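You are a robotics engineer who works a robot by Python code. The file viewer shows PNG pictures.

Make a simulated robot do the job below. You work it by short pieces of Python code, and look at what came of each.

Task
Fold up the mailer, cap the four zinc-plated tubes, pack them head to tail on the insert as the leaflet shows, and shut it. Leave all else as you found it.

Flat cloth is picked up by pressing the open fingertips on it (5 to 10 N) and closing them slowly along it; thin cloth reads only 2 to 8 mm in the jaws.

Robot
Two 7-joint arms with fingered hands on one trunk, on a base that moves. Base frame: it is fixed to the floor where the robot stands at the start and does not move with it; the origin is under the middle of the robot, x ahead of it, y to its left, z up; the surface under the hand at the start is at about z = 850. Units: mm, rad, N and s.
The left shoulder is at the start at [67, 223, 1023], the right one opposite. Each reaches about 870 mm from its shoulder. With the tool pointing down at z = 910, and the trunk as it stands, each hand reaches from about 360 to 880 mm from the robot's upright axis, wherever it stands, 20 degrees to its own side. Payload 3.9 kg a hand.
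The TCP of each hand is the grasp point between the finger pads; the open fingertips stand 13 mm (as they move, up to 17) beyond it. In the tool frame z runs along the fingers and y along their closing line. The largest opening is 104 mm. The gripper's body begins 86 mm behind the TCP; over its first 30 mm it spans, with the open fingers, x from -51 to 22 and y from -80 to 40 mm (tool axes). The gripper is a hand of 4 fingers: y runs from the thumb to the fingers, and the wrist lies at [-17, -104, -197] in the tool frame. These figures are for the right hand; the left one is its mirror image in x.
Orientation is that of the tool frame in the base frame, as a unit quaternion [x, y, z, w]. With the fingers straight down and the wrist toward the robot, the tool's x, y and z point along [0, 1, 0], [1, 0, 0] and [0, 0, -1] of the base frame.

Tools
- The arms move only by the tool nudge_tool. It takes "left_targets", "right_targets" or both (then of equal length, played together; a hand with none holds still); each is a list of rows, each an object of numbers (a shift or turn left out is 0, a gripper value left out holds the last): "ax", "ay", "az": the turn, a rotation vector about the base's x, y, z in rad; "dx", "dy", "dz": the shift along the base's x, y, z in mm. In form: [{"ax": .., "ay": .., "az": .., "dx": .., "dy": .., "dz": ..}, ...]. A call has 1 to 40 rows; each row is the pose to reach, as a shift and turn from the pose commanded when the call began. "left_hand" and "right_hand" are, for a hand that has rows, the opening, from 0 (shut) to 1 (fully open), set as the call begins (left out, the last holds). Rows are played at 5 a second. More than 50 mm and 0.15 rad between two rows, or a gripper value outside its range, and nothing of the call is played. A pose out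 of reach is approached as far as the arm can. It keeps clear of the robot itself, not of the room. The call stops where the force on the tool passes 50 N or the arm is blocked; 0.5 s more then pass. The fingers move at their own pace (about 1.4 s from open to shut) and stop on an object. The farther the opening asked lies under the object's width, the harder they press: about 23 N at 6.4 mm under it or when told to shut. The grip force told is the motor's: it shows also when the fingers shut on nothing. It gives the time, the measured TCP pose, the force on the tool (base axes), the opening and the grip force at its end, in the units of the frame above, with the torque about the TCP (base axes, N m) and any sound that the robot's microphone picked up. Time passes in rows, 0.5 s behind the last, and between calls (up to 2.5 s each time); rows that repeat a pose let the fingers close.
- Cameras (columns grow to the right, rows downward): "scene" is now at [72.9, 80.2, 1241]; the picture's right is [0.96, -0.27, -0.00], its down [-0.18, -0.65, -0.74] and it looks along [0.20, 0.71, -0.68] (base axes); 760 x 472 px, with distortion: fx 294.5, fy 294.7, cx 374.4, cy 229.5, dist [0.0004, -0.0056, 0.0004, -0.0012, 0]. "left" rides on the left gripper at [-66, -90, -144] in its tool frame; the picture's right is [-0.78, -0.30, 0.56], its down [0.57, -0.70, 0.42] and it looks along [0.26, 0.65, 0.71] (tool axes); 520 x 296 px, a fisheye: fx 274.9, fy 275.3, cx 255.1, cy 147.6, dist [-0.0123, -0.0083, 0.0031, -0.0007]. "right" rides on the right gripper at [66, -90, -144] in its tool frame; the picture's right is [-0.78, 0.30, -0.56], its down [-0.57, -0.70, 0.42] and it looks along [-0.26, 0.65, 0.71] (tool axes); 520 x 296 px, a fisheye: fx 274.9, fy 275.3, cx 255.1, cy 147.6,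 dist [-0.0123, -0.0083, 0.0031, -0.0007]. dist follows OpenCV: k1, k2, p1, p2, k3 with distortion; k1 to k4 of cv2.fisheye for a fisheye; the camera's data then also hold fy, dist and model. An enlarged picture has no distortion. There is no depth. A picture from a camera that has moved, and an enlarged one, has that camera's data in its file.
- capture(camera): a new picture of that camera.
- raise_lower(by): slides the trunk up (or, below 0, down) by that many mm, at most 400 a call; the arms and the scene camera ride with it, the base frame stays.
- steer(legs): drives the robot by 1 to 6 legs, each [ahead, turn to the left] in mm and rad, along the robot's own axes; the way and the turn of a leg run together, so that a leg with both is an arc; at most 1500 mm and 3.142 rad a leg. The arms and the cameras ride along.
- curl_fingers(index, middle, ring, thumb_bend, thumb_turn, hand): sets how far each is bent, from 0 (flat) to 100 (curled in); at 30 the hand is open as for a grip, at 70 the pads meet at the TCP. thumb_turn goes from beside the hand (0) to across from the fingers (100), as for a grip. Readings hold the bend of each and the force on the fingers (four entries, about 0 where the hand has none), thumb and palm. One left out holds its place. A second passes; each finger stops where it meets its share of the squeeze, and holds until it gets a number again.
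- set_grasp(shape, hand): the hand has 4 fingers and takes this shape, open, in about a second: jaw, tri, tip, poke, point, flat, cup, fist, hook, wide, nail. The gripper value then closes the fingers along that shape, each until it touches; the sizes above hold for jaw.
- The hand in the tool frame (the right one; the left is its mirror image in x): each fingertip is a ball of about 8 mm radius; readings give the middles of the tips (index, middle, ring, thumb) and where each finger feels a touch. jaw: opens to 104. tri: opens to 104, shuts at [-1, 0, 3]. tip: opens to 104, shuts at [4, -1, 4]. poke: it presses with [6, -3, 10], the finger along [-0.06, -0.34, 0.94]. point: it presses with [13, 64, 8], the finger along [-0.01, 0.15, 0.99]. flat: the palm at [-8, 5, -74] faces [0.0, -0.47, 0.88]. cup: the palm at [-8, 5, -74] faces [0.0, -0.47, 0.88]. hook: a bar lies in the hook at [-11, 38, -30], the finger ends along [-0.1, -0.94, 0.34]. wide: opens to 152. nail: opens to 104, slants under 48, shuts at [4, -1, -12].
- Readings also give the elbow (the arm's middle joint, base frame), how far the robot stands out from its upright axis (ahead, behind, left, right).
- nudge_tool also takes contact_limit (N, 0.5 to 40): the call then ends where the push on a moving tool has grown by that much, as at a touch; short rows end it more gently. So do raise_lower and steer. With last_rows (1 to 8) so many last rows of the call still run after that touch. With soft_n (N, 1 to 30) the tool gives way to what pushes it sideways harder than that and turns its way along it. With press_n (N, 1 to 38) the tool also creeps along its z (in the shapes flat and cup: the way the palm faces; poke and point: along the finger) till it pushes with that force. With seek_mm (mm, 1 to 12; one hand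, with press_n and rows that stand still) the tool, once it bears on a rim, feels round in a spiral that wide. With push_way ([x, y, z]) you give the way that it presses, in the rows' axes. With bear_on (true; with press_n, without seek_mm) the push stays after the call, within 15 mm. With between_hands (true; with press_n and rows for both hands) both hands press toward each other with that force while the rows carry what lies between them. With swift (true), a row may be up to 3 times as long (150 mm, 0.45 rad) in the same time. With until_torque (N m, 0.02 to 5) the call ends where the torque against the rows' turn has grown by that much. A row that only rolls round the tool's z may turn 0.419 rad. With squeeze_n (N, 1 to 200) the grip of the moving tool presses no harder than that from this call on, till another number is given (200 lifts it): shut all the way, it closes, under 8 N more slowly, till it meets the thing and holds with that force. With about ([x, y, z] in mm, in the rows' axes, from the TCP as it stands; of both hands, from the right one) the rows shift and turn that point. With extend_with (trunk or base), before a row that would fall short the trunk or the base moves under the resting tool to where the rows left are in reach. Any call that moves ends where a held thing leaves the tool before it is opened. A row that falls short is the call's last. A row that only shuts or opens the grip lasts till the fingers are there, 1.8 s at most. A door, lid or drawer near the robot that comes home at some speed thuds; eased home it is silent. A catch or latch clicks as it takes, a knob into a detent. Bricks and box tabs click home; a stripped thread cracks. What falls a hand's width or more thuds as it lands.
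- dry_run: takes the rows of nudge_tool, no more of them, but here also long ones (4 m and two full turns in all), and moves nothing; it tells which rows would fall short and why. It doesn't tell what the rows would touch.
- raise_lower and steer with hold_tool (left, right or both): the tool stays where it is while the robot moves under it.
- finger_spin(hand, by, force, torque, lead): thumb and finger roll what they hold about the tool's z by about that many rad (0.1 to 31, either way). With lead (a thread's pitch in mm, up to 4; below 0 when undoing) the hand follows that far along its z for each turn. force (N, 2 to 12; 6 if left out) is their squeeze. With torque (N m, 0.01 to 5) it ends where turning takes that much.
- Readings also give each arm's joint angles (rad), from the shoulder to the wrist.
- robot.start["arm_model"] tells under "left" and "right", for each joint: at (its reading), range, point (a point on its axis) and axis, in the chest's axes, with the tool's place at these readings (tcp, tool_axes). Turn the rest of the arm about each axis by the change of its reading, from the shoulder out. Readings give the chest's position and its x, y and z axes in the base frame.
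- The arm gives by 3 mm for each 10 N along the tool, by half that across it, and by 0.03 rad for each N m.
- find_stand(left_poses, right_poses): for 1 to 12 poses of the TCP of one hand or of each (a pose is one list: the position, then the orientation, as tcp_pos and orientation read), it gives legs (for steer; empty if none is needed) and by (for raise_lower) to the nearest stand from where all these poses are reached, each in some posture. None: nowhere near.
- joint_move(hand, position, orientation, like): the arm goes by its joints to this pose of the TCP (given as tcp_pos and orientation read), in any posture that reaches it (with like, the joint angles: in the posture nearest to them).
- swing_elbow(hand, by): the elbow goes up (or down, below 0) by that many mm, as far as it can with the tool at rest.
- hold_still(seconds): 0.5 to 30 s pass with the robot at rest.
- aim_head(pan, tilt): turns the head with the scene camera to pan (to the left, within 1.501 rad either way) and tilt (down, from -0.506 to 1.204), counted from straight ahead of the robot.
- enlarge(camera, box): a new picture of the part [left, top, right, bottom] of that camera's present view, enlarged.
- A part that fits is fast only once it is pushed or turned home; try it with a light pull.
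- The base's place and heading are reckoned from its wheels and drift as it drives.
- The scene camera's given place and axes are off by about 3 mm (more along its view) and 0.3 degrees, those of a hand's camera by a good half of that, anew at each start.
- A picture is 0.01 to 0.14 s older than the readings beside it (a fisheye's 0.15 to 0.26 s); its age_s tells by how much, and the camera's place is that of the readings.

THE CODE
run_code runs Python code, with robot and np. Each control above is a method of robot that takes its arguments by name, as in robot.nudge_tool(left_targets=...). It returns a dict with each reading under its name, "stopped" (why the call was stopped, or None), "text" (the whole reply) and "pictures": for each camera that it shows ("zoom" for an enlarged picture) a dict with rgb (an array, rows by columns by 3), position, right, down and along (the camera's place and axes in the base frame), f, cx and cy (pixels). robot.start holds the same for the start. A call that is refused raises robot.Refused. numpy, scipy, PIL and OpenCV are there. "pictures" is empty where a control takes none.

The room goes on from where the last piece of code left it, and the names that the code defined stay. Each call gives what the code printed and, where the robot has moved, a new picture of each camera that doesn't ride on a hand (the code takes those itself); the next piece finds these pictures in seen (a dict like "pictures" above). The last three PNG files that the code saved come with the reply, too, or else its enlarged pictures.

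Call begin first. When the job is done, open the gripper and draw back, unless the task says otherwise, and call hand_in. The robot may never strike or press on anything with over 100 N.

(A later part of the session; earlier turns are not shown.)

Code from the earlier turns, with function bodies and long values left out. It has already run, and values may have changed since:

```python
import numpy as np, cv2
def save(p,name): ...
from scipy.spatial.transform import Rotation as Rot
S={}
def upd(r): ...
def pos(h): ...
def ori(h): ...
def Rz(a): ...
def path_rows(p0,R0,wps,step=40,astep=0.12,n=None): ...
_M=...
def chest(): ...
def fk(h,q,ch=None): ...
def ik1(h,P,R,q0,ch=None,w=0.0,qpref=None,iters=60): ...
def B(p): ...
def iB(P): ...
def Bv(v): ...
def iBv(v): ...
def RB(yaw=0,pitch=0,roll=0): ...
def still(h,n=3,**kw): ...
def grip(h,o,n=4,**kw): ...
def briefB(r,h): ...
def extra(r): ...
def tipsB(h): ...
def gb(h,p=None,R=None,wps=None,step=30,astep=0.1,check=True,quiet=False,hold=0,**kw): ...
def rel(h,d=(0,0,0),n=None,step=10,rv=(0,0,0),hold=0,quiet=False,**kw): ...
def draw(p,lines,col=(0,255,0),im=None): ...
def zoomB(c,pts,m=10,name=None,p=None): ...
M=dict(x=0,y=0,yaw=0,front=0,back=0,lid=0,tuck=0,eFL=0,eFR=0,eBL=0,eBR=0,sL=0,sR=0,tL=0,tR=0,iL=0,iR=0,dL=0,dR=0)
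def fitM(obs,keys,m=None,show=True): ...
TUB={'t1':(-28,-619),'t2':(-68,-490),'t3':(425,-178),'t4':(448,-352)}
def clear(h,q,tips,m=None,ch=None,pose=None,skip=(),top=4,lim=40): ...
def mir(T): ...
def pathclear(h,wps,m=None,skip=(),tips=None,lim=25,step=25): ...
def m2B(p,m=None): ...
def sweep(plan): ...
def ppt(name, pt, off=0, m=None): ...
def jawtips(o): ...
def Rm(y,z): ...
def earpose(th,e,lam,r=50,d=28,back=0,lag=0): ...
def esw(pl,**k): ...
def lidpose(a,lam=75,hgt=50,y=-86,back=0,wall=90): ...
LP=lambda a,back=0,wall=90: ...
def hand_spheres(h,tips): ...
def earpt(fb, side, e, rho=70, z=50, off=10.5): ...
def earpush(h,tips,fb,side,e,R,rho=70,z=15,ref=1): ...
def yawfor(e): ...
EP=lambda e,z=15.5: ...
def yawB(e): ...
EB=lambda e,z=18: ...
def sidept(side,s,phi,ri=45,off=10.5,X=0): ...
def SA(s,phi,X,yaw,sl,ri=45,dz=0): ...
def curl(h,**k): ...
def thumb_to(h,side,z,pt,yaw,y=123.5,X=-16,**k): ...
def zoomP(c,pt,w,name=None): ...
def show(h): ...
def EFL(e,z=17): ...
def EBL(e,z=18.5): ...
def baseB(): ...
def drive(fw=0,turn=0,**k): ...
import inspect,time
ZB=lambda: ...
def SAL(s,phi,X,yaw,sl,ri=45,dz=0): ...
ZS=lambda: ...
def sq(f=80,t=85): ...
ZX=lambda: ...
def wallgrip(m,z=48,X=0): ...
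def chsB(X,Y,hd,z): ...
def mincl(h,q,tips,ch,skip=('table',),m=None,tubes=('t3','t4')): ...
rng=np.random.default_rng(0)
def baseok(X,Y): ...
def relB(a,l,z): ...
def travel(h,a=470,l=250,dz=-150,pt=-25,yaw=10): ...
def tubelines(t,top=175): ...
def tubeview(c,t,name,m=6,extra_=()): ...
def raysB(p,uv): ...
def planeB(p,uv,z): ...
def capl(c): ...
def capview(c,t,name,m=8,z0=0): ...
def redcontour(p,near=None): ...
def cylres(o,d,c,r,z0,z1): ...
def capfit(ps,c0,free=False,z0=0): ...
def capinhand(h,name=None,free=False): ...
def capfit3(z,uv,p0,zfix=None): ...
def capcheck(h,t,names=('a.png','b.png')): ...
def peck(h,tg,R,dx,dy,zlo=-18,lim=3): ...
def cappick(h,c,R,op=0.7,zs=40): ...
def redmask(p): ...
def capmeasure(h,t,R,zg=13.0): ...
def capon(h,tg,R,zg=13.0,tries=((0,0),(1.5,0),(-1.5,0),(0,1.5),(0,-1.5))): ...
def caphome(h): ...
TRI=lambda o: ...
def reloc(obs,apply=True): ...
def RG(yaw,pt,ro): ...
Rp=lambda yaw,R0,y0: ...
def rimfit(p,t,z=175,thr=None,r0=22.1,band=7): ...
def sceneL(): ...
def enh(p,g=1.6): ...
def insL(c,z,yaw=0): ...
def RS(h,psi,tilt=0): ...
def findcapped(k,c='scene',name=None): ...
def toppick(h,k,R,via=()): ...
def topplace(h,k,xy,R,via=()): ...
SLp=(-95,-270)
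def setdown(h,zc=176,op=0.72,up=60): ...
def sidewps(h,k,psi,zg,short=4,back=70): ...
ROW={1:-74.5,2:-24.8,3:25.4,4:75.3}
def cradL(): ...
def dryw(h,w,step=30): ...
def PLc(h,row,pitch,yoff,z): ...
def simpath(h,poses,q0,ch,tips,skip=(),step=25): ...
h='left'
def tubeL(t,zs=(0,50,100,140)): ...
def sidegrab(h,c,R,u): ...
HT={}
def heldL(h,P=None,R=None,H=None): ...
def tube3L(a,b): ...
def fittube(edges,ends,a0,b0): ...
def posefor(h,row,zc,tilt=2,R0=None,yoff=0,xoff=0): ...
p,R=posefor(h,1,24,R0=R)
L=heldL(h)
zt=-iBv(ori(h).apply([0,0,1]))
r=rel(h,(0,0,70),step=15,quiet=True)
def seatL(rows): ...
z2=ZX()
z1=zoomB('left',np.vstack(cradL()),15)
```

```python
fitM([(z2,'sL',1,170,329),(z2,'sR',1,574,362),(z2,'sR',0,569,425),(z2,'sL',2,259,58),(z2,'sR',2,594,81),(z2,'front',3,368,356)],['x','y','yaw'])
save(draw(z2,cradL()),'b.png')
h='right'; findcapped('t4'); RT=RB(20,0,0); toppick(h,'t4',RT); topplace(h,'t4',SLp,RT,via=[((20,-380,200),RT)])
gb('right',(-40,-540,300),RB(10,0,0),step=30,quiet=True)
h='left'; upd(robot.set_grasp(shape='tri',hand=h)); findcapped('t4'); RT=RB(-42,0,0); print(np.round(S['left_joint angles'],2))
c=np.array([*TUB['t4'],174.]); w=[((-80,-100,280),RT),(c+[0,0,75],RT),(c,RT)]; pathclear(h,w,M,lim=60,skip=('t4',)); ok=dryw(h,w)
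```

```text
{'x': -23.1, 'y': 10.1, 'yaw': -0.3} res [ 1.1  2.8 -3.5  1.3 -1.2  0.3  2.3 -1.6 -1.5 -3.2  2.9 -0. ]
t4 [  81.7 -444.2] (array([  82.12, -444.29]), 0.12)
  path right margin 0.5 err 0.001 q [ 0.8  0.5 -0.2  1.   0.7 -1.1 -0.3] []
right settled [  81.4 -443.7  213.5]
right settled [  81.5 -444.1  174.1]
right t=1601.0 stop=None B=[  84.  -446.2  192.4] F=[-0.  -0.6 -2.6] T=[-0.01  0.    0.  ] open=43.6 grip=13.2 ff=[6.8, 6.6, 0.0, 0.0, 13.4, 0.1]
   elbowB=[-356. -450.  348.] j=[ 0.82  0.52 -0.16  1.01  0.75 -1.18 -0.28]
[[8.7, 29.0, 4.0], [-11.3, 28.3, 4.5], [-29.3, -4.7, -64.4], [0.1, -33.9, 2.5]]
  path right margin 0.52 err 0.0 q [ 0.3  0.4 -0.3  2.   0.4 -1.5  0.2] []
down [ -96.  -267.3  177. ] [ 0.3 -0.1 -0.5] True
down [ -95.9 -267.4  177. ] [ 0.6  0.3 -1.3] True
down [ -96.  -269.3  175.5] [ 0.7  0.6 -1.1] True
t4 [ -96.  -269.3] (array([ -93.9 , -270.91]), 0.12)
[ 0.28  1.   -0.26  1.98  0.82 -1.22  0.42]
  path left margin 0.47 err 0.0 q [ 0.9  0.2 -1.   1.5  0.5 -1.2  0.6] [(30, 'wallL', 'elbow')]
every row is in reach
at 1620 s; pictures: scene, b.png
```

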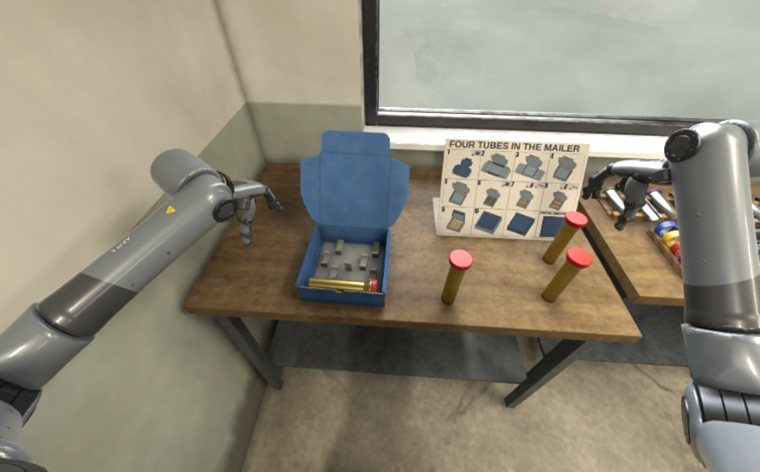

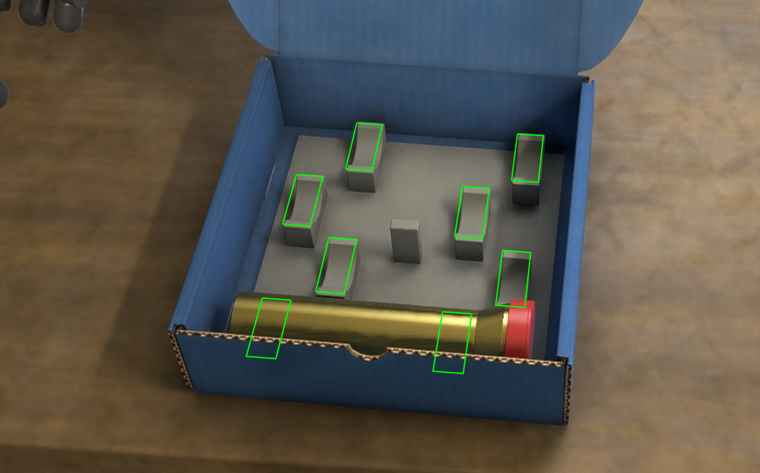

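```python
r=upd(robot.swing_elbow(hand=h,by=-60)); briefB(r,h)
toppick(h,'t4',RT,via=[w[0]])
w=[((-96,-250,275),RT),((-90,0,275),RB(-25,0,0)),((-90,195,275),RB(-10,0,0))]; topplace(h,'t4',(-90,200),RB(-10,0,0),via=w)
findcapped('t4'); upd(robot.set_grasp(shape='jaw',hand=h)); grip(h,0.62,n=1)
r=upd(robot.swing_elbow(hand=h,by=-50)); briefB(r,h)
R,c,u=sidewps(h,'t4',-44,110,short=-0.5); Rh=Rot.from_rotvec(0.5*(R*ori(h).inv()).as_rotvec())*ori(h)
w=[((-120,185,255),Rh),(c-u*65+[0,0,120],R),(c-u*60+[0,0,10],R),(c-u*42,R)]; pathclear(h,w+[(c,R)],M,lim=70,tips=mir(jawtips(64))); dryw(h,w+[(c,R)])
```

```text
left t=1622.9 stop=None B=[-70.5 188.6 229.3] F=[-1.5  0.1 -0.2] T=[-0.02 -0.04 -0.04] open=95.7 grip=0.0 ff=[0.0, 0.0, 0.1, 0.0, 0.0, 0.1]
   elbowB=[-487.  285.  286.] j=[ 0.26  0.72 -0.1   1.95  0.67 -1.4   0.24]
  path left margin 0.5 err 0.0 q [ 0.8  0.1 -0.9  1.5  0.4 -1.2  0.4] []
left settled [ -93.1 -271.7  212.2]
left settled [ -94.2 -270.2  174.1]
left t=1636.2 stop=None B=[ -94.6 -269.6  191.4] F=[-0.4 -1.3 -3.2] T=[-0.02  0.02 -0.01] open=42.0 grip=13.9 ff=[6.8, 7.8, 0.0, 0.0, 14.2, 0.0]
   elbowB=[-338.  108.  327.] j=[ 0.9   0.24 -1.    1.56  0.57 -1.2   0.56]
[[-9.6, 28.7, 3.7], [11.3, 27.5, 4.7], [30.1, -5.1, -63.4], [0.4, -32.1, 3.9]]
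  path left margin 0.39 err 0.0 q [ 0.2  1.  -0.2  2.   0.8 -1.2  0.4] [(17, 'wallL', 'elbow')]
down [-88.3 201.1 174.3] [ 0.2  0.3 -2.4] True
t4 [-88.3 201.1] (array([-87.46, 200.13]), 0.08)
left t=1654.1 stop=None B=[-89.4 199.4 232.4] F=[ 0.6 -0.   0.4] T=[ 0.02  0.02 -0.01] open=65.1 grip=0.2 ff=[0.0, 0.0, 0.1, 0.1, 0.1, 0.1]
   elbowB=[-506.  299.  288.] j=[ 0.2   0.76 -0.06  2.01  0.71 -1.39  0.26]
  path left margin 0.31 err 0.0 q [-0.1 -0.1  0.5  1.6  1.6 -0.7 -0.1] [(7, 't4', 'middle_t'), (51, 'sL', 'thumb_t'), (51, 'tL', 'thumb_t'), (53, 'wallL', 'w7'), (55, 'front', 'thumb_t'), (56, 'eFL', 'thumb_t')]
every row is in reach
at 1654 s; pictures: scene, 1557_zoom.png
```

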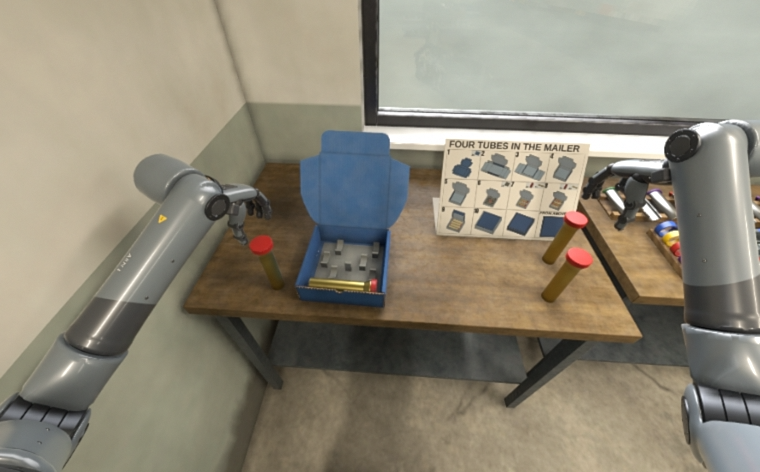

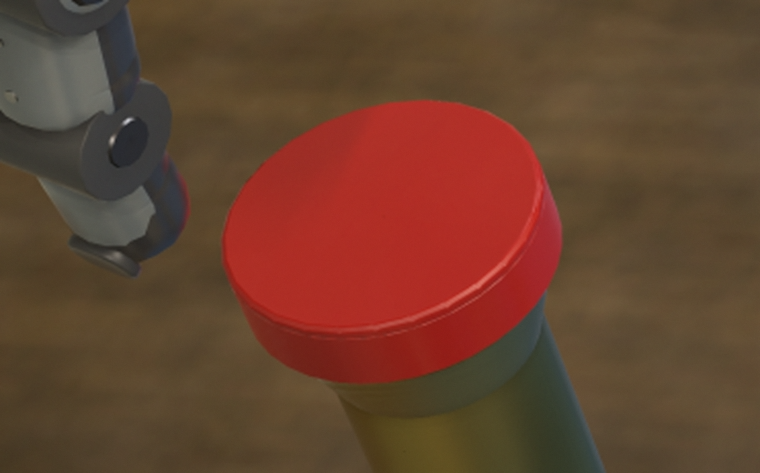

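```python
r=upd(robot.swing_elbow(hand=h,by=-25))
R,c,u=sidewps(h,'t4',-44,110,short=-1.0)
w=[((-120,185,255),Rh),(c-u*65+[0,0,120],R),(c-u*60+[0,0,10],R),(c-u*42,R)]; b=pathclear(h,w+[(c,R)],M,lim=70,tips=mir(jawtips(64)))
assert dryw(h,w+[(c,R)])
gb(h,wps=w,step=25,check=False,hold=2); print(clear(h,S[h+'_joint angles'],S[h+'_fingertips'],M,lim=60))
P0,R0=sidegrab(h,c,R,u)
def setHT(h,k,P0,R0):
    T=np.array(S[h+'_fingertips']); y=(T[:2,1].mean()+T[3,1])/2
    HT[h]=dict(tail=R0.inv().apply(B((*TUB[k],0))-P0),top=R0.inv().apply(B((*TUB[k],177))-P0)); HT[h]['tail'][1]=HT[h]['top'][1]=y; print(HT[h]); TUB.pop(k)
setHT(h,'t4',P0,R0)
Rq=RB(0,-8,0)
for R1 in(RS(h,-50,10),RS(h,-55,20)):
    w=[((-85,175,190),R1),((-60,110,205),Rot.from_rotvec(0.5*(Rq*R1.inv()).as_rotvec())*R1),(m2B((ROW[3],-22,125)),Rq)]; pathclear(h,w,M,lim=70)
```

```text
path left margin 0.21 err 0.0 q [-0.  -0.2  0.7  1.7  1.5 -0.8 -0.1] [(7, 't4', 'index_t'), (50, 'sL', 'thumb_t'), (50, 'tL', 'thumb_t'), (53, 'wallL', 'w7'), (55, 'eFL', 'thumb_t'), (55, 'front', 'thumb_t')]
every row is in reach
left t=1660.5 stop=None B=[-121.   230.9  111.6] F=[-0.5 -0.4  0.4] T=[0.02 0.02 0.02] open=65.1 grip=0.0 ff=[0.1, 0.0, 0.0, 0.0, 0.0, 0.0]
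   elbowB=[-647.  175.  212.] j=[-0.27  0.22  0.32  1.66  2.02 -0.49 -0.17]
[(24, 't4', 'middle_t')]
left settled [-88.6 202.2 109.2]
[[-9.5, 23.3, 4.9], [11.3, 22.9, 3.8], [31.2, 23.5, 0.8], [0.0, -25.1, 2.9]] [3.1, 1.9, 1.0, 0.0, 5.6, 0.0] 31.8
left t=1668.7 stop=None B=[-88.8 202.3 109.4] F=[-0.3 -0.9  0.5] T=[ 0.04 -0.04  0.04] open=29.7 grip=18.2 ff=[8.9, 5.0, 2.7, 0.0, 16.6, 0.0]
   elbowB=[-623.  169.  208.] j=[-0.19  0.2   0.27  1.61  2.01 -0.44 -0.2 ]
[[-9.2, 21.8, 4.1], [11.3, 22.9, 3.8], [31.3, 22.7, -0.3], [-0.4, -24.0, 3.7]]
left t=1670.4 stop=None B=[-90.1 203.7 132.9] F=[-0.1  0.  -3.5] T=[ 0.01 -0.01  0.  ] open=29.6 grip=18.4 ff=[9.0, 4.8, 2.8, 0.0, 16.5, 0.0]
   elbowB=[-633.  185.  214.] j=[-0.23  0.27  0.22  1.71  1.97 -0.36 -0.09]
{'tail': array([109.413,  -0.975,   1.759]), 'top': array([-67.582,  -0.975,   2.961])}
  path left margin 0.02 err 1.166 q [ 2.3 -0.3 -2.5  1.8  2.8  0.5  0.8] [(-24, 'wallL', 'elbow')]
  path left margin 0.02 err 1.166 q [ 2.3 -0.3 -2.5  1.8  2.8  0.5  0.8] [(-27, 'wallL', 'elbow')]
at 1670 s; pictures: scene
```

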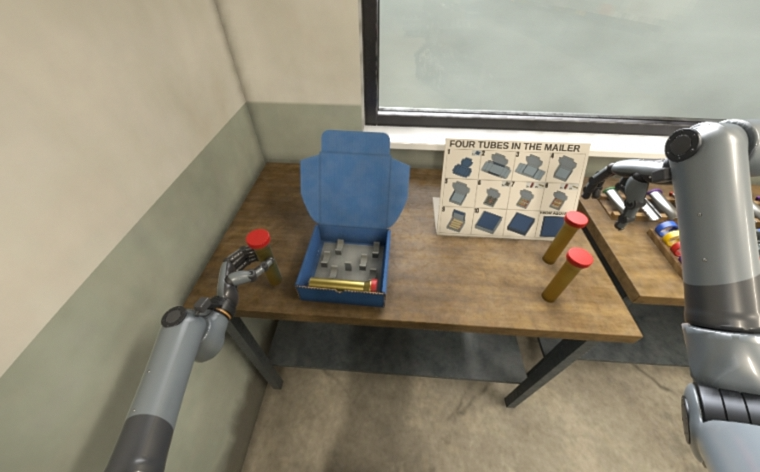

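```python
def trace(h,w,step=22,astep=0.08):
    q=np.array(S[h+'_joint angles']); P0,R0=pos(h),ori(h); qs=[]
    for r in path_rows(P0,R0,[(B(a),b) for a,b in w],step,astep):
        q,e=ik1(h,P0+[r['dx'],r['dy'],r['dz']],Rot.from_rotvec([r['ax'],r['ay'],r['az']])*R0,q); qs.append(q)
    qs=np.array(qs); print(len(qs),'j5',qs[:,4].min().round(1),qs[:,4].max().round(1),'j6',qs[:,5].min().round(1),qs[:,5].max().round(2),'j2',qs[:,1].min().round(1),qs[:,1].max().round(1)); return qs
end=(m2B((ROW[3],-22,125)),Rq)
for w in([((-80,200,175),RS(h,-50,25)),((-60,185,190),RS(h,-65,60)),((-40,140,190),RS(h,-85,85)),end],[((-70,205,175),RS(h,-46,30)),((-50,200,185),RS(h,-55,65)),((-40,150,185),RS(h,-80,88)),end]):
    trace(h,w); pathclear(h,w,M,lim=70); dryw(h,w)
```

```text
30 j5 1.9 2.8 j6 -0.2 0.48 j2 -0.3 1.6
  path left margin 0.02 err 1.166 q [ 2.3 -0.3 -2.5  1.8  2.8  0.5  0.8] [(-28, 'wallL', 'elbow')]
every row is in reach
32 j5 1.9 2.8 j6 -0.2 0.6 j2 -0.3 1.6
  path left margin 0.02 err 1.219 q [ 2.3 -0.3 -2.5  1.8  2.8  0.5  0.8] [(-25, 'wallL', 'elbow')]
every row is in reach
at 1670 s; pictures: scene
```

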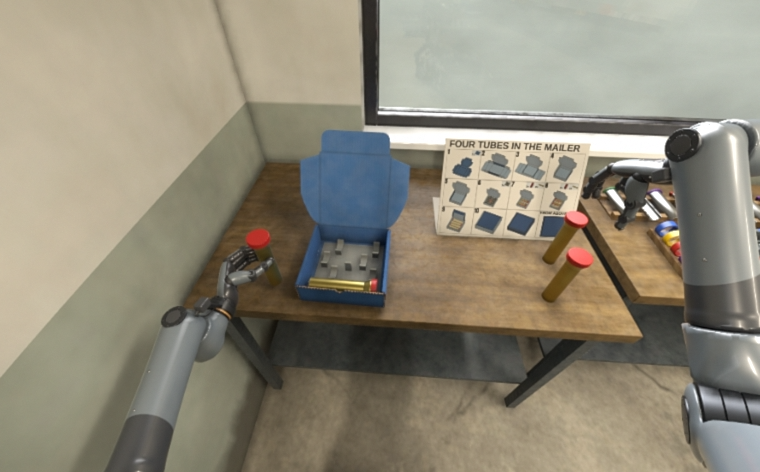

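```python
w=[((-85,200,160),RS(h,-50,12)),((-80,195,178),RS(h,-54,28)),((-70,185,188),RS(h,-60,45)),((-60,170,190),RS(h,-68,62)),((-40,130,190),RS(h,-85,85)),end]
for a in w:
    r=gb(h,*a,step=22,astep=0.08,check=False,quiet=True); cl=clear(h,S[h+'_joint angles'],S[h+'_fingertips'],M,lim=70); print(np.round(S[h+'_joint angles'],2),iB(S[h+'_elbow']).round(),cl)
    if r['stopped'] or (cl and cl[0][0]<30): break
still(h,2)
L=heldL(h); z1=zoomB('left',np.vstack(L),8); save(draw(z1,L),'a.png'); z2=zoomB('scene',np.vstack(L+cradL()),8); save(draw(z2,L),'b.png')
```

```text
[-0.18  1.04 -0.27  1.87  2.13  0.16  0.26] [-601.  351.  334.] [(9, 'wallL', 'elbow')]
at 1672 s; pictures: scene, a.png, b.png
```

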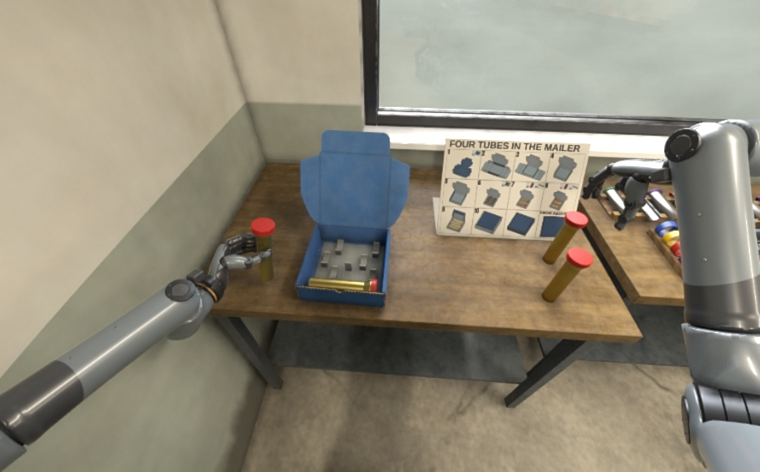

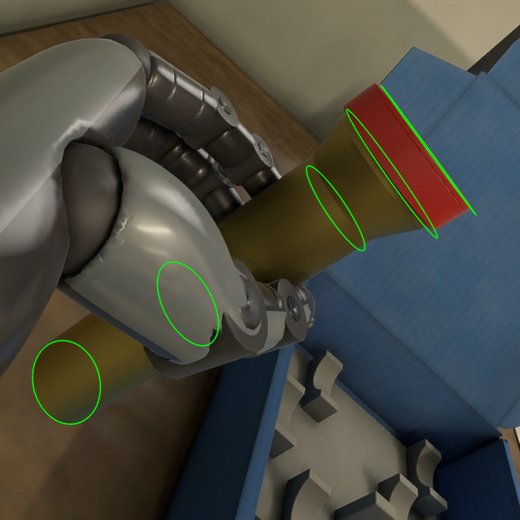

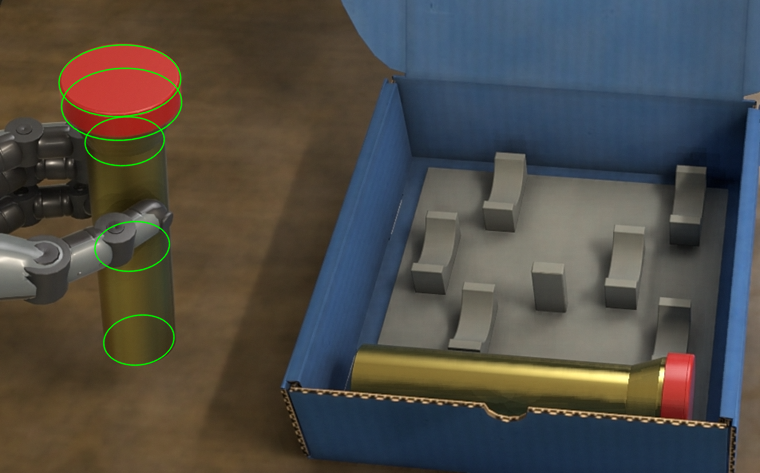

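```python
r=upd(robot.swing_elbow(hand=h,by=-100)); briefB(r,h); print(clear(h,S[h+'_joint angles'],S[h+'_fingertips'],M,lim=70))
for i in range(1,6):
    qs=trace(h,w[i:i+1] if i==1 else w[1:i+1]); print(qs[-1].round(1))
```

```text
left t=1672.9 stop=None B=[-84.8 200.  160.2] F=[-0.2 -0.1 -3.5] T=[ 0.03  0.03 -0.03] open=29.2 grip=18.0 ff=[9.5, 4.7, 2.0, 0.1, 16.2, 0.0]
   elbowB=[-609.  342.  320.] j=[-0.2   0.98 -0.17  1.84  2.42  0.05 -0.07]
[(17, 'wallL', 'elbow')]
4 j5 2.5 2.8 j6 0.1 0.24 j2 1.1 1.5
[ 0.2  1.5 -0.6  1.9  2.8  0.2 -0.1]
8 j5 2.5 2.8 j6 0.1 0.36 j2 1.1 1.6
[ 1.8  1.5 -2.4  2.   2.8  0.4  0.1]
13 j5 2.5 2.8 j6 0.1 0.37 j2 1.1 1.6
[ 2.2  1.1 -2.5  2.   2.8  0.3  0.2]
20 j5 2.5 2.8 j6 0.1 0.37 j2 0.5 1.6
[ 2.4  0.5 -2.5  2.   2.8  0.3  0.3]
28 j5 2.5 2.8 j6 0.1 0.48 j2 -0.3 1.6
[ 2.3 -0.3 -2.5  1.8  2.8  0.5  0.8]
at 1673 s; pictures: scene
```

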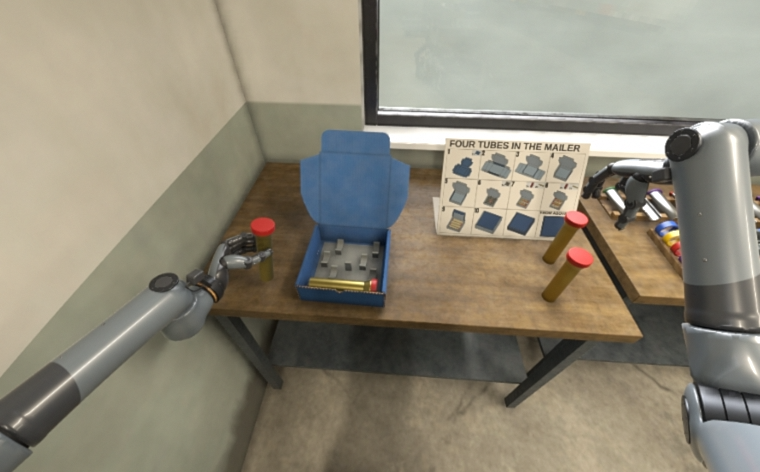

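```python
def jsim(h,p,R,like,n=12):
    q0=np.array(S[h+'_joint angles']); q1,e=ik1(h,B(p),R,like,qpref=np.array(like)); print('target',q1.round(2),round(e,3)); out=[]
    for t in np.linspace(0,1,n):
        q=q0+(q1-q0)*t; P,Rr,pts=fk(h,q); ends=[iB(P+Rr@HT[h][k]) for k in('tail','top')] if h in HT else []
        print(iB(P).round(),[e_.round().tolist() for e_ in ends],'elY',iB(pts[3])[1].round(),clear(h,q,S[h+'_fingertips'],M,lim=45))
    return q1
q1=jsim(h,np.array([-70,160,230]),RS(h,-62,45),[0,0.45,0.1,2,1.0,-0.9,0.3],8)
```

```text
target [ 0.03  0.32  0.12  2.07  0.54 -1.15  0.85] 0.0
[-84. 199. 161.] [[-98.0, 215.0, 54.0], [-74.0, 185.0, 226.0]] elY 341.0 [(17, 'wallL', 'elbow')]
[-79. 154. 192.] [[-80.0, 174.0, 84.0], [-77.0, 138.0, 258.0]] elY 325.0 [(33, 'wallL', 'elbow')]
[-79. 121. 212.] [[-73.0, 147.0, 106.0], [-83.0, 101.0, 277.0]] elY 307.0 []
[-79. 101. 223.] [[-70.0, 136.0, 120.0], [-85.0, 75.0, 285.0]] elY 288.0 []
[-77.  95. 226.] [[-70.0, 141.0, 127.0], [-82.0, 63.0, 286.0]] elY 267.0 []
[-72. 104. 227.] [[-74.0, 161.0, 134.0], [-72.0, 65.0, 282.0]] elY 245.0 []
[-69. 126. 228.] [[-85.0, 192.0, 141.0], [-59.0, 83.0, 278.0]] elY 221.0 []
[-70. 160. 230.] [[-107.0, 227.0, 151.0], [-47.0, 115.0, 276.0]] elY 197.0 []
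at 1673 s; pictures: none, as the robot has not moved
```

```python
def jmove(h,p,R,q):
    r=upd(robot.joint_move(hand=h,position=[float(x) for x in B(p)],orientation=[float(x) for x in R.as_quat()],like=[float(x) for x in q])); briefB(r,h); extra(r); return r
jmove(h,np.array([-70,160,230]),RS(h,-62,45),q1)
w=[((-40,110,200),RS(h,-85,85)),end]; trace(h,w); b=pathclear(h,w,M,lim=70)
if dryw(h,w) and all(v[0]>25 for v in b.values()):
    gb(h,wps=w,step=22,astep=0.08,check=False,hold=3)
L=heldL(h); z1=zoomB('left',np.vstack(L),8); save(draw(z1,L),'a.png'); z2=zoomB('scene',np.vstack(L+cradL()),8); save(draw(z2,L),'b.png')
```

```text
Traceback (most recent call last):
  File "code268", line 3, in <module>
    jmove(h,np.array([-70,160,230]),RS(h,-62,45),q1)
    ~~~~~^^^^^^^^^^^^^^^^^^^^^^^^^^^^^^^^^^^^^^^^^^^
  File "code268", line 2, in jmove
    r=upd(robot.joint_move(hand=h,position=[float(x) for x in B(p)],orientation=[float(x) for x in R.as_quat()],like=[float(x) for x in q])); briefB(r,h); extra(r); return r
          ~~~~~~~~~~~~~~~~^^^^^^^^^^^^^^^^^^^^^^^^^^^^^^^^^^^^^^^^^^^^^^^^^^^^^^^^^^^^^^^^^^^^^^^^^^^^^^^^^^^^^^^^^^^^^^^^^^^^^^^^^^^^^^^^^
Refused: it found no way there; nothing moved
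at 1673 s; pictures: scene
```

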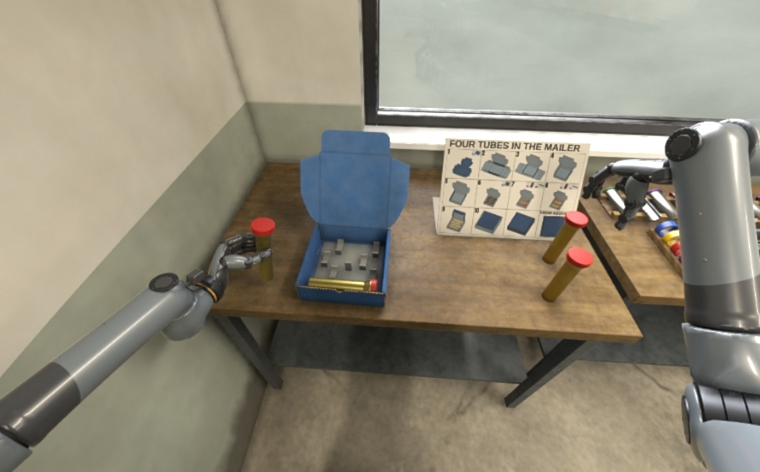

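```python
def score(h,w,q0=None):
    q=np.array(S[h+'_joint angles']); P0,R0=pos(h),ori(h); ey=0; em=0; j5=0; rg=_M[h]['rg']; wm=9; tz=999
    for r in path_rows(P0,R0,[(B(a),b) for a,b in w],20,0.08):
        P=P0+[r['dx'],r['dy'],r['dz']]; R=Rot.from_rotvec([r['ax'],r['ay'],r['az']])*R0
        q,e=ik1(h,P,R,q,iters=20); pts=iB(fk(h,q)[2]); ey=max(ey,pts[3][1]+55,pts[5][1]+75); em=max(em,e); wm=min(wm,np.minimum(q-rg[:,0],rg[:,1]-q).min())
        t=iB(P+R.apply(HT[h]['tail'])); tz=min(tz,t[2]-(85 if t[1]<160 and t[0]>-165 else 15))
    return ey,em,wm,tz,q
out=[]; t0=time.time()
while time.time()-t0<40:
    w=[]
    for i in range(2):
        w.append((np.array([rng.uniform(-130,20),rng.uniform(60,210),rng.uniform(150,260)]),Rot.from_rotvec(Bv([rng.uniform(-.4,.4),0,0]))*RS(h,rng.uniform(-95,-45),rng.uniform(-15,15) if i==0 else rng.uniform(10,60))))
    w.append((np.array([-40,110,200.]),RS(h,-85,85)))
    ey,em,wm,tz,q=score(h,w)
    if em<0.01 and wm>0.2 and tz>0: out.append((ey,wm,tz,q,w))
out.sort(key=lambda a:a[0]); print(len(out))
for o in out[:6]: print(round(o[0]),round(o[1],2),round(o[2]),o[3].round(1),[(a.round().tolist(),iBv(b.apply([0,0,1])).round(2).tolist()) for a,b in o[4][:2]])
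```

```text
24
414 0.44 45 [ 0.9  1.3 -1.2  2.   0.7 -0.9  1.3] [([0.0, 177.0, 203.0], [0.26, -0.91, -0.32]), ([-20.0, 129.0, 157.0], [0.05, -0.88, -0.47])]
419 0.48 4 [ 0.7  1.2 -0.9  1.9  0.7 -1.1  1.1] [([-2.0, 185.0, 190.0], [0.64, -0.76, 0.11]), ([-78.0, 62.0, 230.0], [-0.08, -0.99, 0.12])]
419 0.44 46 [ 0.9  1.3 -1.2  2.   0.7 -0.9  1.3] [([-29.0, 202.0, 192.0], [0.54, -0.82, -0.17]), ([3.0, 175.0, 188.0], [0.1, -0.89, -0.45])]
419 0.4 19 [ 0.9  1.3 -1.2  2.   0.7 -0.9  1.3] [([4.0, 181.0, 255.0], [0.35, -0.92, 0.19]), ([-12.0, 102.0, 211.0], [0.19, -0.96, -0.22])]
420 0.25 13 [ 1.   1.3 -1.3  2.   0.8 -0.9  1.4] [([-24.0, 89.0, 231.0], [0.63, -0.74, -0.22]), ([-22.0, 103.0, 240.0], [0.05, -1.0, 0.02])]
425 0.44 51 [ 1.3  1.3 -1.7  2.   0.8 -0.7  1.5] [([-16.0, 190.0, 225.0], [0.51, -0.83, -0.22]), ([18.0, 100.0, 254.0], [-0.03, -0.66, -0.75])]
at 1673 s; pictures: none, as the robot has not moved
```

```python
r=upd(robot.raise_lower(by=60)); extra(r)
X,Y,hd=baseB(); print(clear(h,S[h+'_joint angles'],S[h+'_fingertips'],M,chsB(X,Y,hd-20,iB(chest()[0])[2]),lim=90),clear(h,S[h+'_joint angles'],S[h+'_fingertips'],M,chsB(X,Y,hd-10,iB(chest()[0])[2]),lim=90))
drive(0,-20); briefB(S,h); upd(robot.aim_head(pan=0.42,tilt=0.85))
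q1=jsim(h,np.array([-30,-10,240]),RS(h,-80,50),[0.3,0.45,-0.2,2,0.8,-0.9,0.6],8)
```

```text
[(69, 'wallL', 'elbow')] [(37, 'wallL', 'elbow')]
drive 0 -20 None [-662.5 -122.5  -20.5]
left t=1675.9 stop=None B=[-10.6 -16.9 220.6] F=[-0.1  0.7 -2.2] T=[-0.03 -0.03  0.03] open=29.0 grip=18.1 ff=[9.0, 4.8, 2.8, 0.0, 16.6, 0.0]
   elbowB=[-456.  295.  380.] j=[-0.2   0.97 -0.16  1.83  2.44  0.05 -0.09]
target [-0.13  0.41  0.11  2.07  0.54 -1.04  0.85] 0.0
[-11. -18. 222.] [[-18.0, 2.0, 114.0], [-6.0, -35.0, 287.0]] elY 294.0 []
[-24. -51. 242.] [[-20.0, -30.0, 135.0], [-27.0, -69.0, 308.0]] elY 282.0 []
[-38. -75. 253.] [[-26.0, -48.0, 148.0], [-46.0, -95.0, 317.0]] elY 268.0 []
[-47. -86. 255.] [[-30.0, -52.0, 153.0], [-59.0, -112.0, 317.0]] elY 252.0 []
[-49. -86. 252.] [[-33.0, -40.0, 154.0], [-62.0, -118.0, 310.0]] elY 236.0 []
[-45. -73. 246.] [[-33.0, -14.0, 155.0], [-55.0, -114.0, 299.0]] elY 219.0 []
[-37. -48. 241.] [[-36.0, 25.0, 159.0], [-40.0, -96.0, 289.0]] elY 200.0 []
[-30. -10. 240.] [[-45.0, 71.0, 168.0], [-22.0, -63.0, 281.0]] elY 181.0 []
at 1677 s; pictures: scene
```

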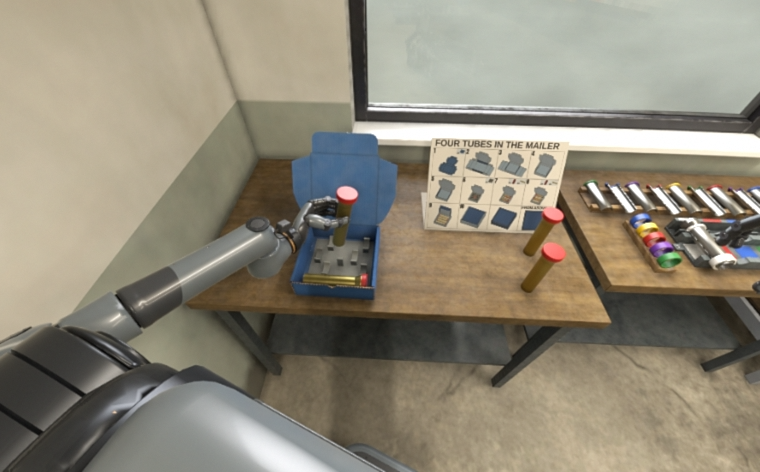

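```python
try: jmove(h,np.array([-30,-10,240]),RS(h,-80,50),q1)
except robot.Refused as e: print('refused',e)
end=(m2B((ROW[3],-22,135)),Rq)
w=[((-20,-12,215),RS(h,-88,70)),end]; trace(h,w); b=pathclear(h,w,M,lim=70)
if dryw(h,w):
    gb(h,wps=w,step=22,astep=0.08,check=False,hold=3)
L=heldL(h); z1=zoomB('left',np.vstack(L),8); save(draw(z1,L+cradL()),'a.png'); z2=zoomB('scene',np.vstack(L+cradL()),25); save(draw(z2,L+cradL()),'b.png')
```

```text
refused it found no way there; nothing moved
19 j5 2.5 2.8 j6 0.1 0.75 j2 0.8 1.6
  path left margin 0.02 err 0.977 q [ 1.8  0.8 -2.5  1.8  2.8  0.7 -0.5] [(46, 'wallL', 'elbow')]
left hand would fall short: row 9, 10, 11, 12, 13, 14, 15 (row 9: joint 3, 5 at its end (1 is at the shoulder); short by 1.0 mm and 0.07 rad; another posture of the arm reaches the last pose; with extend_with the robot looks for a place from which the rows are
at 1677 s; pictures: scene, a.png, b.png
```

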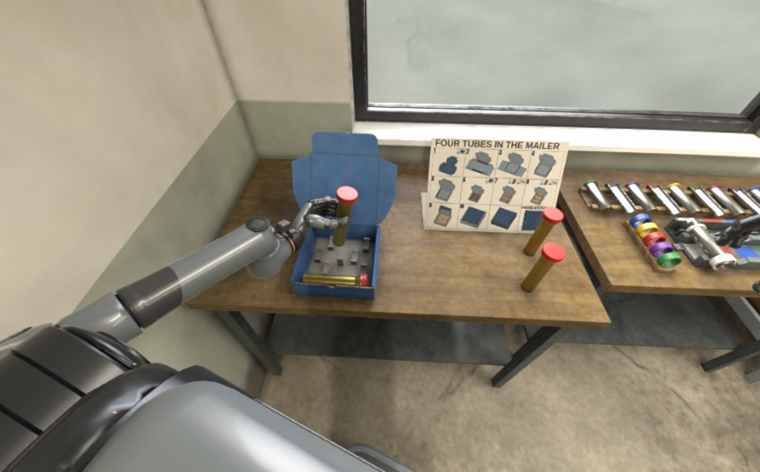

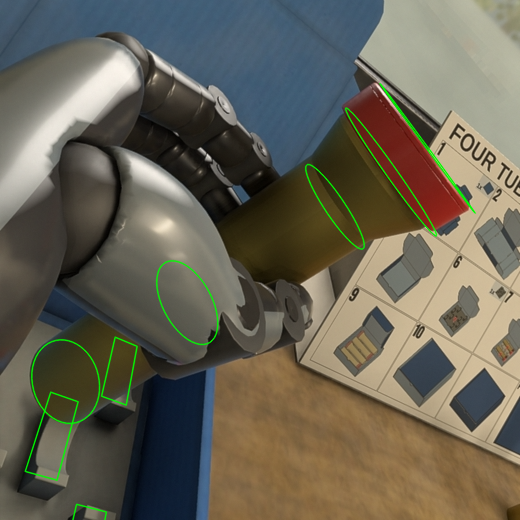

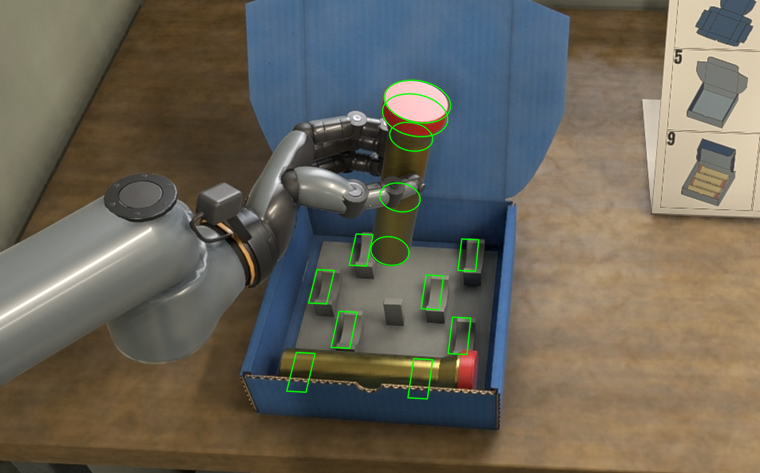

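```python
q0=np.array(S[h+'_joint angles'])
def fkpose(q): P,Rr,pts=fk(h,q); return iB(P),Rot.from_matrix(Rr)
def jpath(qs,n=4,shift=None):
    out=[]
    for a,b in zip(qs[:-1],qs[1:]):
        for t in np.linspace(0,1,n+1)[1:]: out.append(fkpose(a+(b-a)*t))
    return out
qa=q0+[0.15,-0.3,0.45,0,0,-0.85,0]; qb=np.array([0.1,0.5,0.2,1.9,1.5,-1.0,0.3]); qc=np.array([0.0,0.45,0.05,2.0,0.6,-1.05,0.8])
w=jpath([q0,qa,qb,qc],3)
for a,b in w: print(a.round(),iBv(b.apply([0,0,1])).round(2),(a+iBv(b.apply(HT[h]['tail']))).round(),(a+iBv(b.apply(HT[h]['top']))).round())
qs=trace(h,w); print(qs[::4].round(1)); pathclear(h,w,M,lim=70); dryw(h,w)
```

```text
[ -8. -53. 304.] [ 0.17 -0.99 -0.04] [ -1. -49. 195.] [-14. -59. 371.]
[-23. -65. 381.] [-0.02 -1.    0.08] [ -1. -76. 274.] [-38. -62. 447.]
[-52. -57. 443.] [-0.2  -0.97  0.14] [-16. -81. 343.] [-77. -46. 505.]
[-51. -84. 409.] [-0.24 -0.97 -0.04] [-14. -91. 306.] [-76. -84. 472.]
[ -43. -103.  378.] [-0.24 -0.95 -0.22] [ -7. -90. 276.] [ -68. -115.  440.]
[ -30. -114.  354.] [-0.2  -0.9  -0.39] [  4. -81. 256.] [ -53. -137.  413.]
[-22. -99. 309.] [-0.13 -0.83 -0.54] [ -0. -45. 216.] [ -37. -135.  363.]
[-15. -77. 276.] [-0.05 -0.74 -0.67] [ -6.  -6. 193.] [ -22. -124.  324.]
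[ -8. -51. 257.] [ 0.06 -0.64 -0.77] [-13.  31. 186.] [  -7. -105.  298.]
31 j5 1.8 2.8 j6 -0.8 0.33 j2 0.7 1.6
[[-0.2  1.  -0.1  1.8  2.4 -0.  -0.1]
 [-0.1  0.9 -0.   1.8  2.4 -0.2 -0.1]
 [-0.1  0.8  0.1  1.8  2.5 -0.5 -0.1]
 [-0.1  0.7  0.2  1.8  2.5 -0.8 -0.2]
 [-0.   0.9  0.1  1.8  2.4 -0.7 -0.1]
 [ 0.1  1.1 -0.1  1.9  2.2 -0.5  0. ]
 [ 0.3  1.4 -0.6  1.9  2.  -0.2  0.5]
 [ 1.7  1.5 -2.2  2.   2.7  0.2  0.1]]
  path left margin 0.02 err 0.001 q [ 1.9  1.4 -2.5  2.   2.8  0.3  0.1] [(61, 'wallL', 'elbow')]
every row is in reach
at 1677 s; pictures: scene
```

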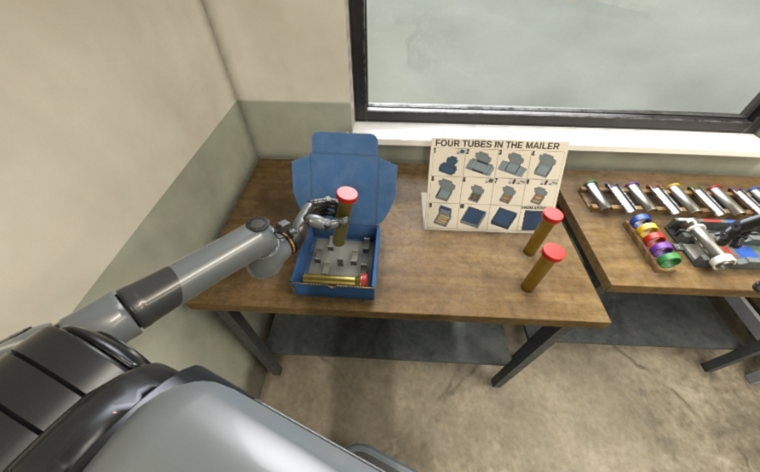

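```python
gb(h,wps=w[:3],step=22,astep=0.08,check=False)
for a in w[3:]:
    gb(h,*a,step=22,astep=0.08,check=False,quiet=True); q=np.round(S[h+'_joint angles'],2); 
    if q[1]>0.55: upd(robot.swing_elbow(hand=h,by=-float(min(120,(q[1]-0.4)*150))))
    print(q,np.round(S[h+'_joint angles'],2),iB(S[h+'_elbow']).round(),S[h+'_opening'])
```

```text
left t=1680.1 stop=None B=[-52.3 -56.  442.1] F=[ 0.3 -0.2 -3.7] T=[ 0.04 -0.03 -0.02] open=28.9 grip=18.2 ff=[8.8, 4.5, 2.5, 0.0, 17.0, 0.1]
   elbowB=[-439.  232.  325.] j=[-0.04  0.67  0.29  1.83  2.43 -0.82 -0.09]
[-0.01  0.76  0.18  1.84  2.31 -0.77 -0.06] [ 0.04  0.44  0.35  1.88  1.92 -1.    0.13] [-435.  174.  294.] 29.0
[ 0.06  0.52  0.26  1.88  1.78 -0.97  0.18] [ 0.06  0.52  0.26  1.88  1.78 -0.97  0.18] [-423.  189.  304.] 29.0
[ 0.08  0.61  0.14  1.9   1.58 -0.91  0.31] [ 0.13  0.39  0.26  1.9   1.42 -1.1   0.3 ] [-414.  144.  289.] 28.9
[ 0.08  0.43  0.18  1.93  1.17 -1.07  0.44] [ 0.08  0.43  0.18  1.93  1.17 -1.07  0.44] [-426.  164.  290.] 28.9
[ 0.05  0.44  0.12  1.96  0.9  -1.06  0.61] [ 0.05  0.44  0.12  1.96  0.9  -1.06  0.61] [-431.  169.  292.] 28.9
[ 0.    0.41  0.07  2.    0.59 -1.07  0.78] [ 0.    0.41  0.07  2.    0.59 -1.07  0.78] [-451.  166.  282.] 28.7
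at 1689 s; pictures: scene
```

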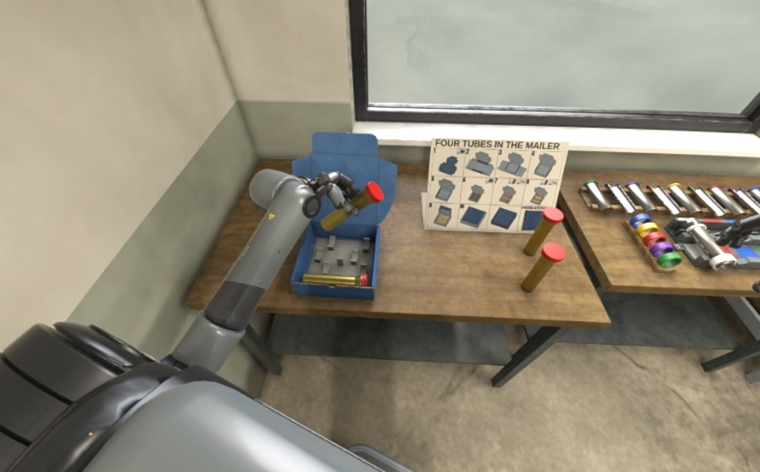

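```python
z=ZX(); save(z,'a.png'); save(draw(z,cradL()),'b.png')
```

```text
at 1689 s; pictures: a.png, b.png
```

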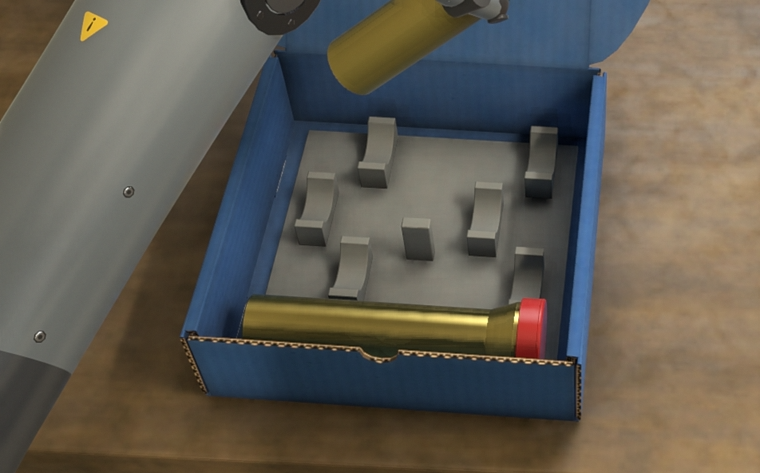

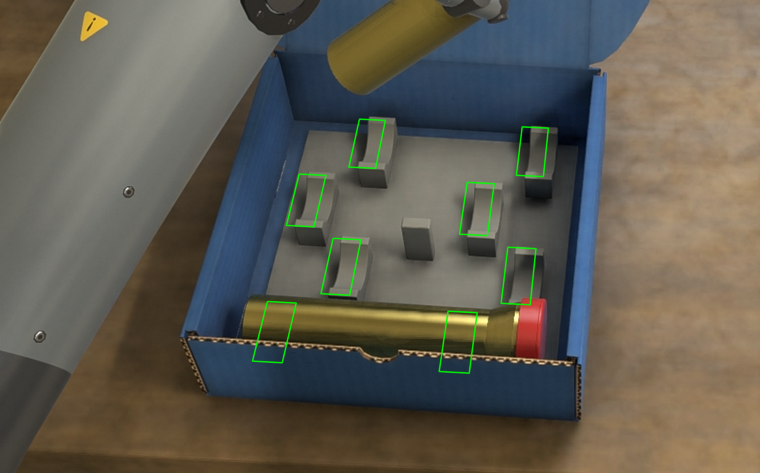

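```python
reloc([(m2B((96.3,-81.5,25)),z,557,127),(m2B((96.3,49,25)),z,369,117),(m2B((46.4,81,25)),z,308,172),(m2B((46.4,-49.5,25)),z,502,183),(m2B((-3.8,49,25)),z,341,237),(m2B((-3.8,-81.5,25)),z,543,249),(m2B((-111,-114,69)),z,583,363,.5),(m2B((-111,114,69)),z,181,336,.5)])
p,R=posefor(h,3,125,tilt=0,R0=Rq); w=[((-10,-25,210),RS(h,-88,72)),(p,R)]; trace(h,w); pathclear(h,w,M,lim=50)
gb(h,wps=w,step=20,astep=0.08,hold=3)
L=heldL(h); z1=zoomB('left',np.vstack(L),8); save(draw(z1,L+cradL()),'a.png'); z2=zoomB('scene',np.vstack(L+cradL()),8); save(draw(z2,L+cradL()),'b.png')
```

```text
reloc [-662.5 -122.5  -20.5] -> [-662.1 -124.6  -19.9] res [[-0.7, -0.2], [-0.3, 0.3], [0.3, 0.3], [0.1, -0.2], [0.7, 0.3], [0.5, -0.2], [-1.0, 0.5], [-1.1, -1.6]]
10 j5 -0.1 0.5 j6 -1.2 -1.01 j2 0.4 0.5
  path left margin 0.53 err 0.0 q [ 0.   0.5 -0.3  1.7 -0.1 -1.   0.8] []
left t=1691.2 stop=None B=[  0.3 -13.3 124.5] F=[ 0.1 -0.5 -3.4] T=[-0.03  0.01  0.01] open=29.1 grip=17.9 ff=[10.1, 5.0, 1.3, 0.1, 16.9, 0.0]
   elbowB=[-440.  167.  289.] j=[ 0.04  0.46 -0.28  1.7  -0.08 -1.    0.81]
at 1691 s; pictures: scene, a.png, b.png
```

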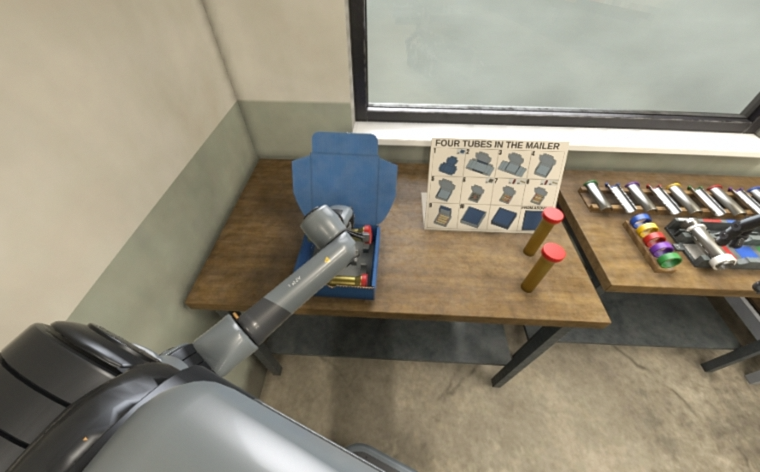

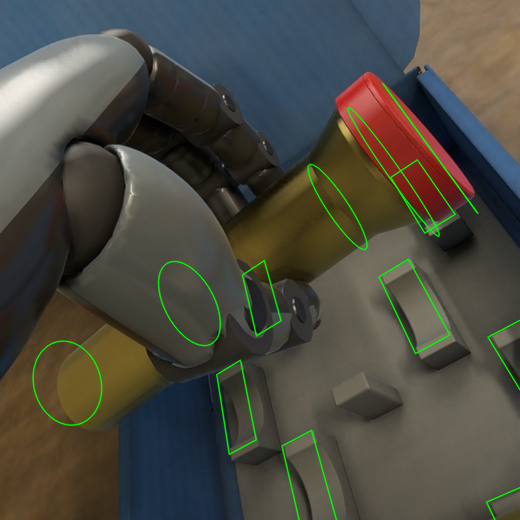

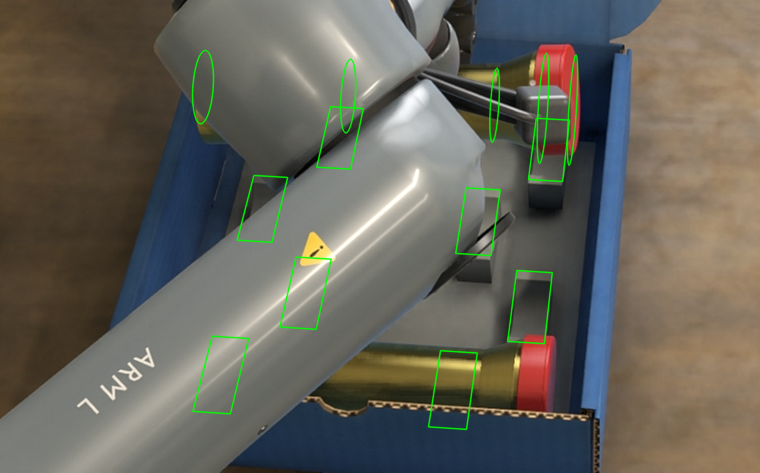

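```python
def pivotHT(h,deg):
    s=1 if h=='left' else -1; c0=np.array([0,0,3.]); Rr=Rot.from_rotvec([0,-s*np.radians(deg),0])
    for k in('tail','top'): HT[h][k]=Rr.apply(HT[h][k]-c0)+c0
pivotHT(h,7); print(HT[h])
p,R=posefor(h,3,62,tilt=2.5,yoff=-1.5); gb(h,p,R,step=8,astep=0.04,hold=1,contact_limit=5,check=False); print(Rz(-M['yaw']).apply(tipsB(h)-[M['x'],M['y'],0]).round(1))
L=heldL(h); z1=zoomB('left',np.vstack(L),8); save(draw(z1,L+cradL()),'a.png')
e=p-iB(pos(h)); r=rel(h,e*[1,1,0]+[0,0,-36],step=2.5,contact_limit=5.5); print(Rz(-M['yaw']).apply(tipsB(h)-[M['x'],M['y'],0]).round(1))
z1=zoomB('left',np.vstack(heldL(h)),8); save(draw(z1,seatL([3])),'b.png')
```

```text
{'tail': array([108.749,  -0.975,  15.102]), 'top': array([-67.074,  -0.975,  -5.275])}
left t=1693.9 stop=None B=[  3.5 -11.6  70.1] F=[ 1.1  0.2 -3. ] T=[-0.05  0.    0.02] open=28.6 grip=17.7 ff=[9.1, 5.1, 1.8, 0.1, 16.4, 0.0]
   elbowB=[-436.  146.  279.] j=[ 0.08  0.4  -0.32  1.5  -0.23 -0.91  0.88]
[[ 49.  -30.2  68.5]
 [ 49.8 -10.7  70. ]
 [ 47.    9.8  75.4]
 [  3.  -20.4  64.1]]
left t=1697.5 stop=stopped in row 15 (left hand): the force on the tool changed by as much as was asked; the commanded pose now lies on the row's line, as far along as the tool got B=[  2.7 -11.2  39.3] F=[-0.3 -0.3 -2.2] T=[-0.05  0.01 -0.02] open=29.1 grip=18.0 ff=[8.5, 5.2, 1.8, 0.0, 16.4, 0.0]
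   elbowB=[-437.  134.  279.] j=[ 0.09  0.37 -0.33  1.39 -0.28 -0.83  0.92]
  >> stopped in row 15 (left hand): the force on the tool changed by as much as was asked; the commanded pose now lies on the row's line, as far along as the tool got
[[ 48.3 -29.8  37.6]
 [ 47.3  -9.9  39.7]
 [ 46.3  10.1  44.8]
 [  2.2 -20.   33.4]]
at 1697 s; pictures: scene, a.png, b.png
```

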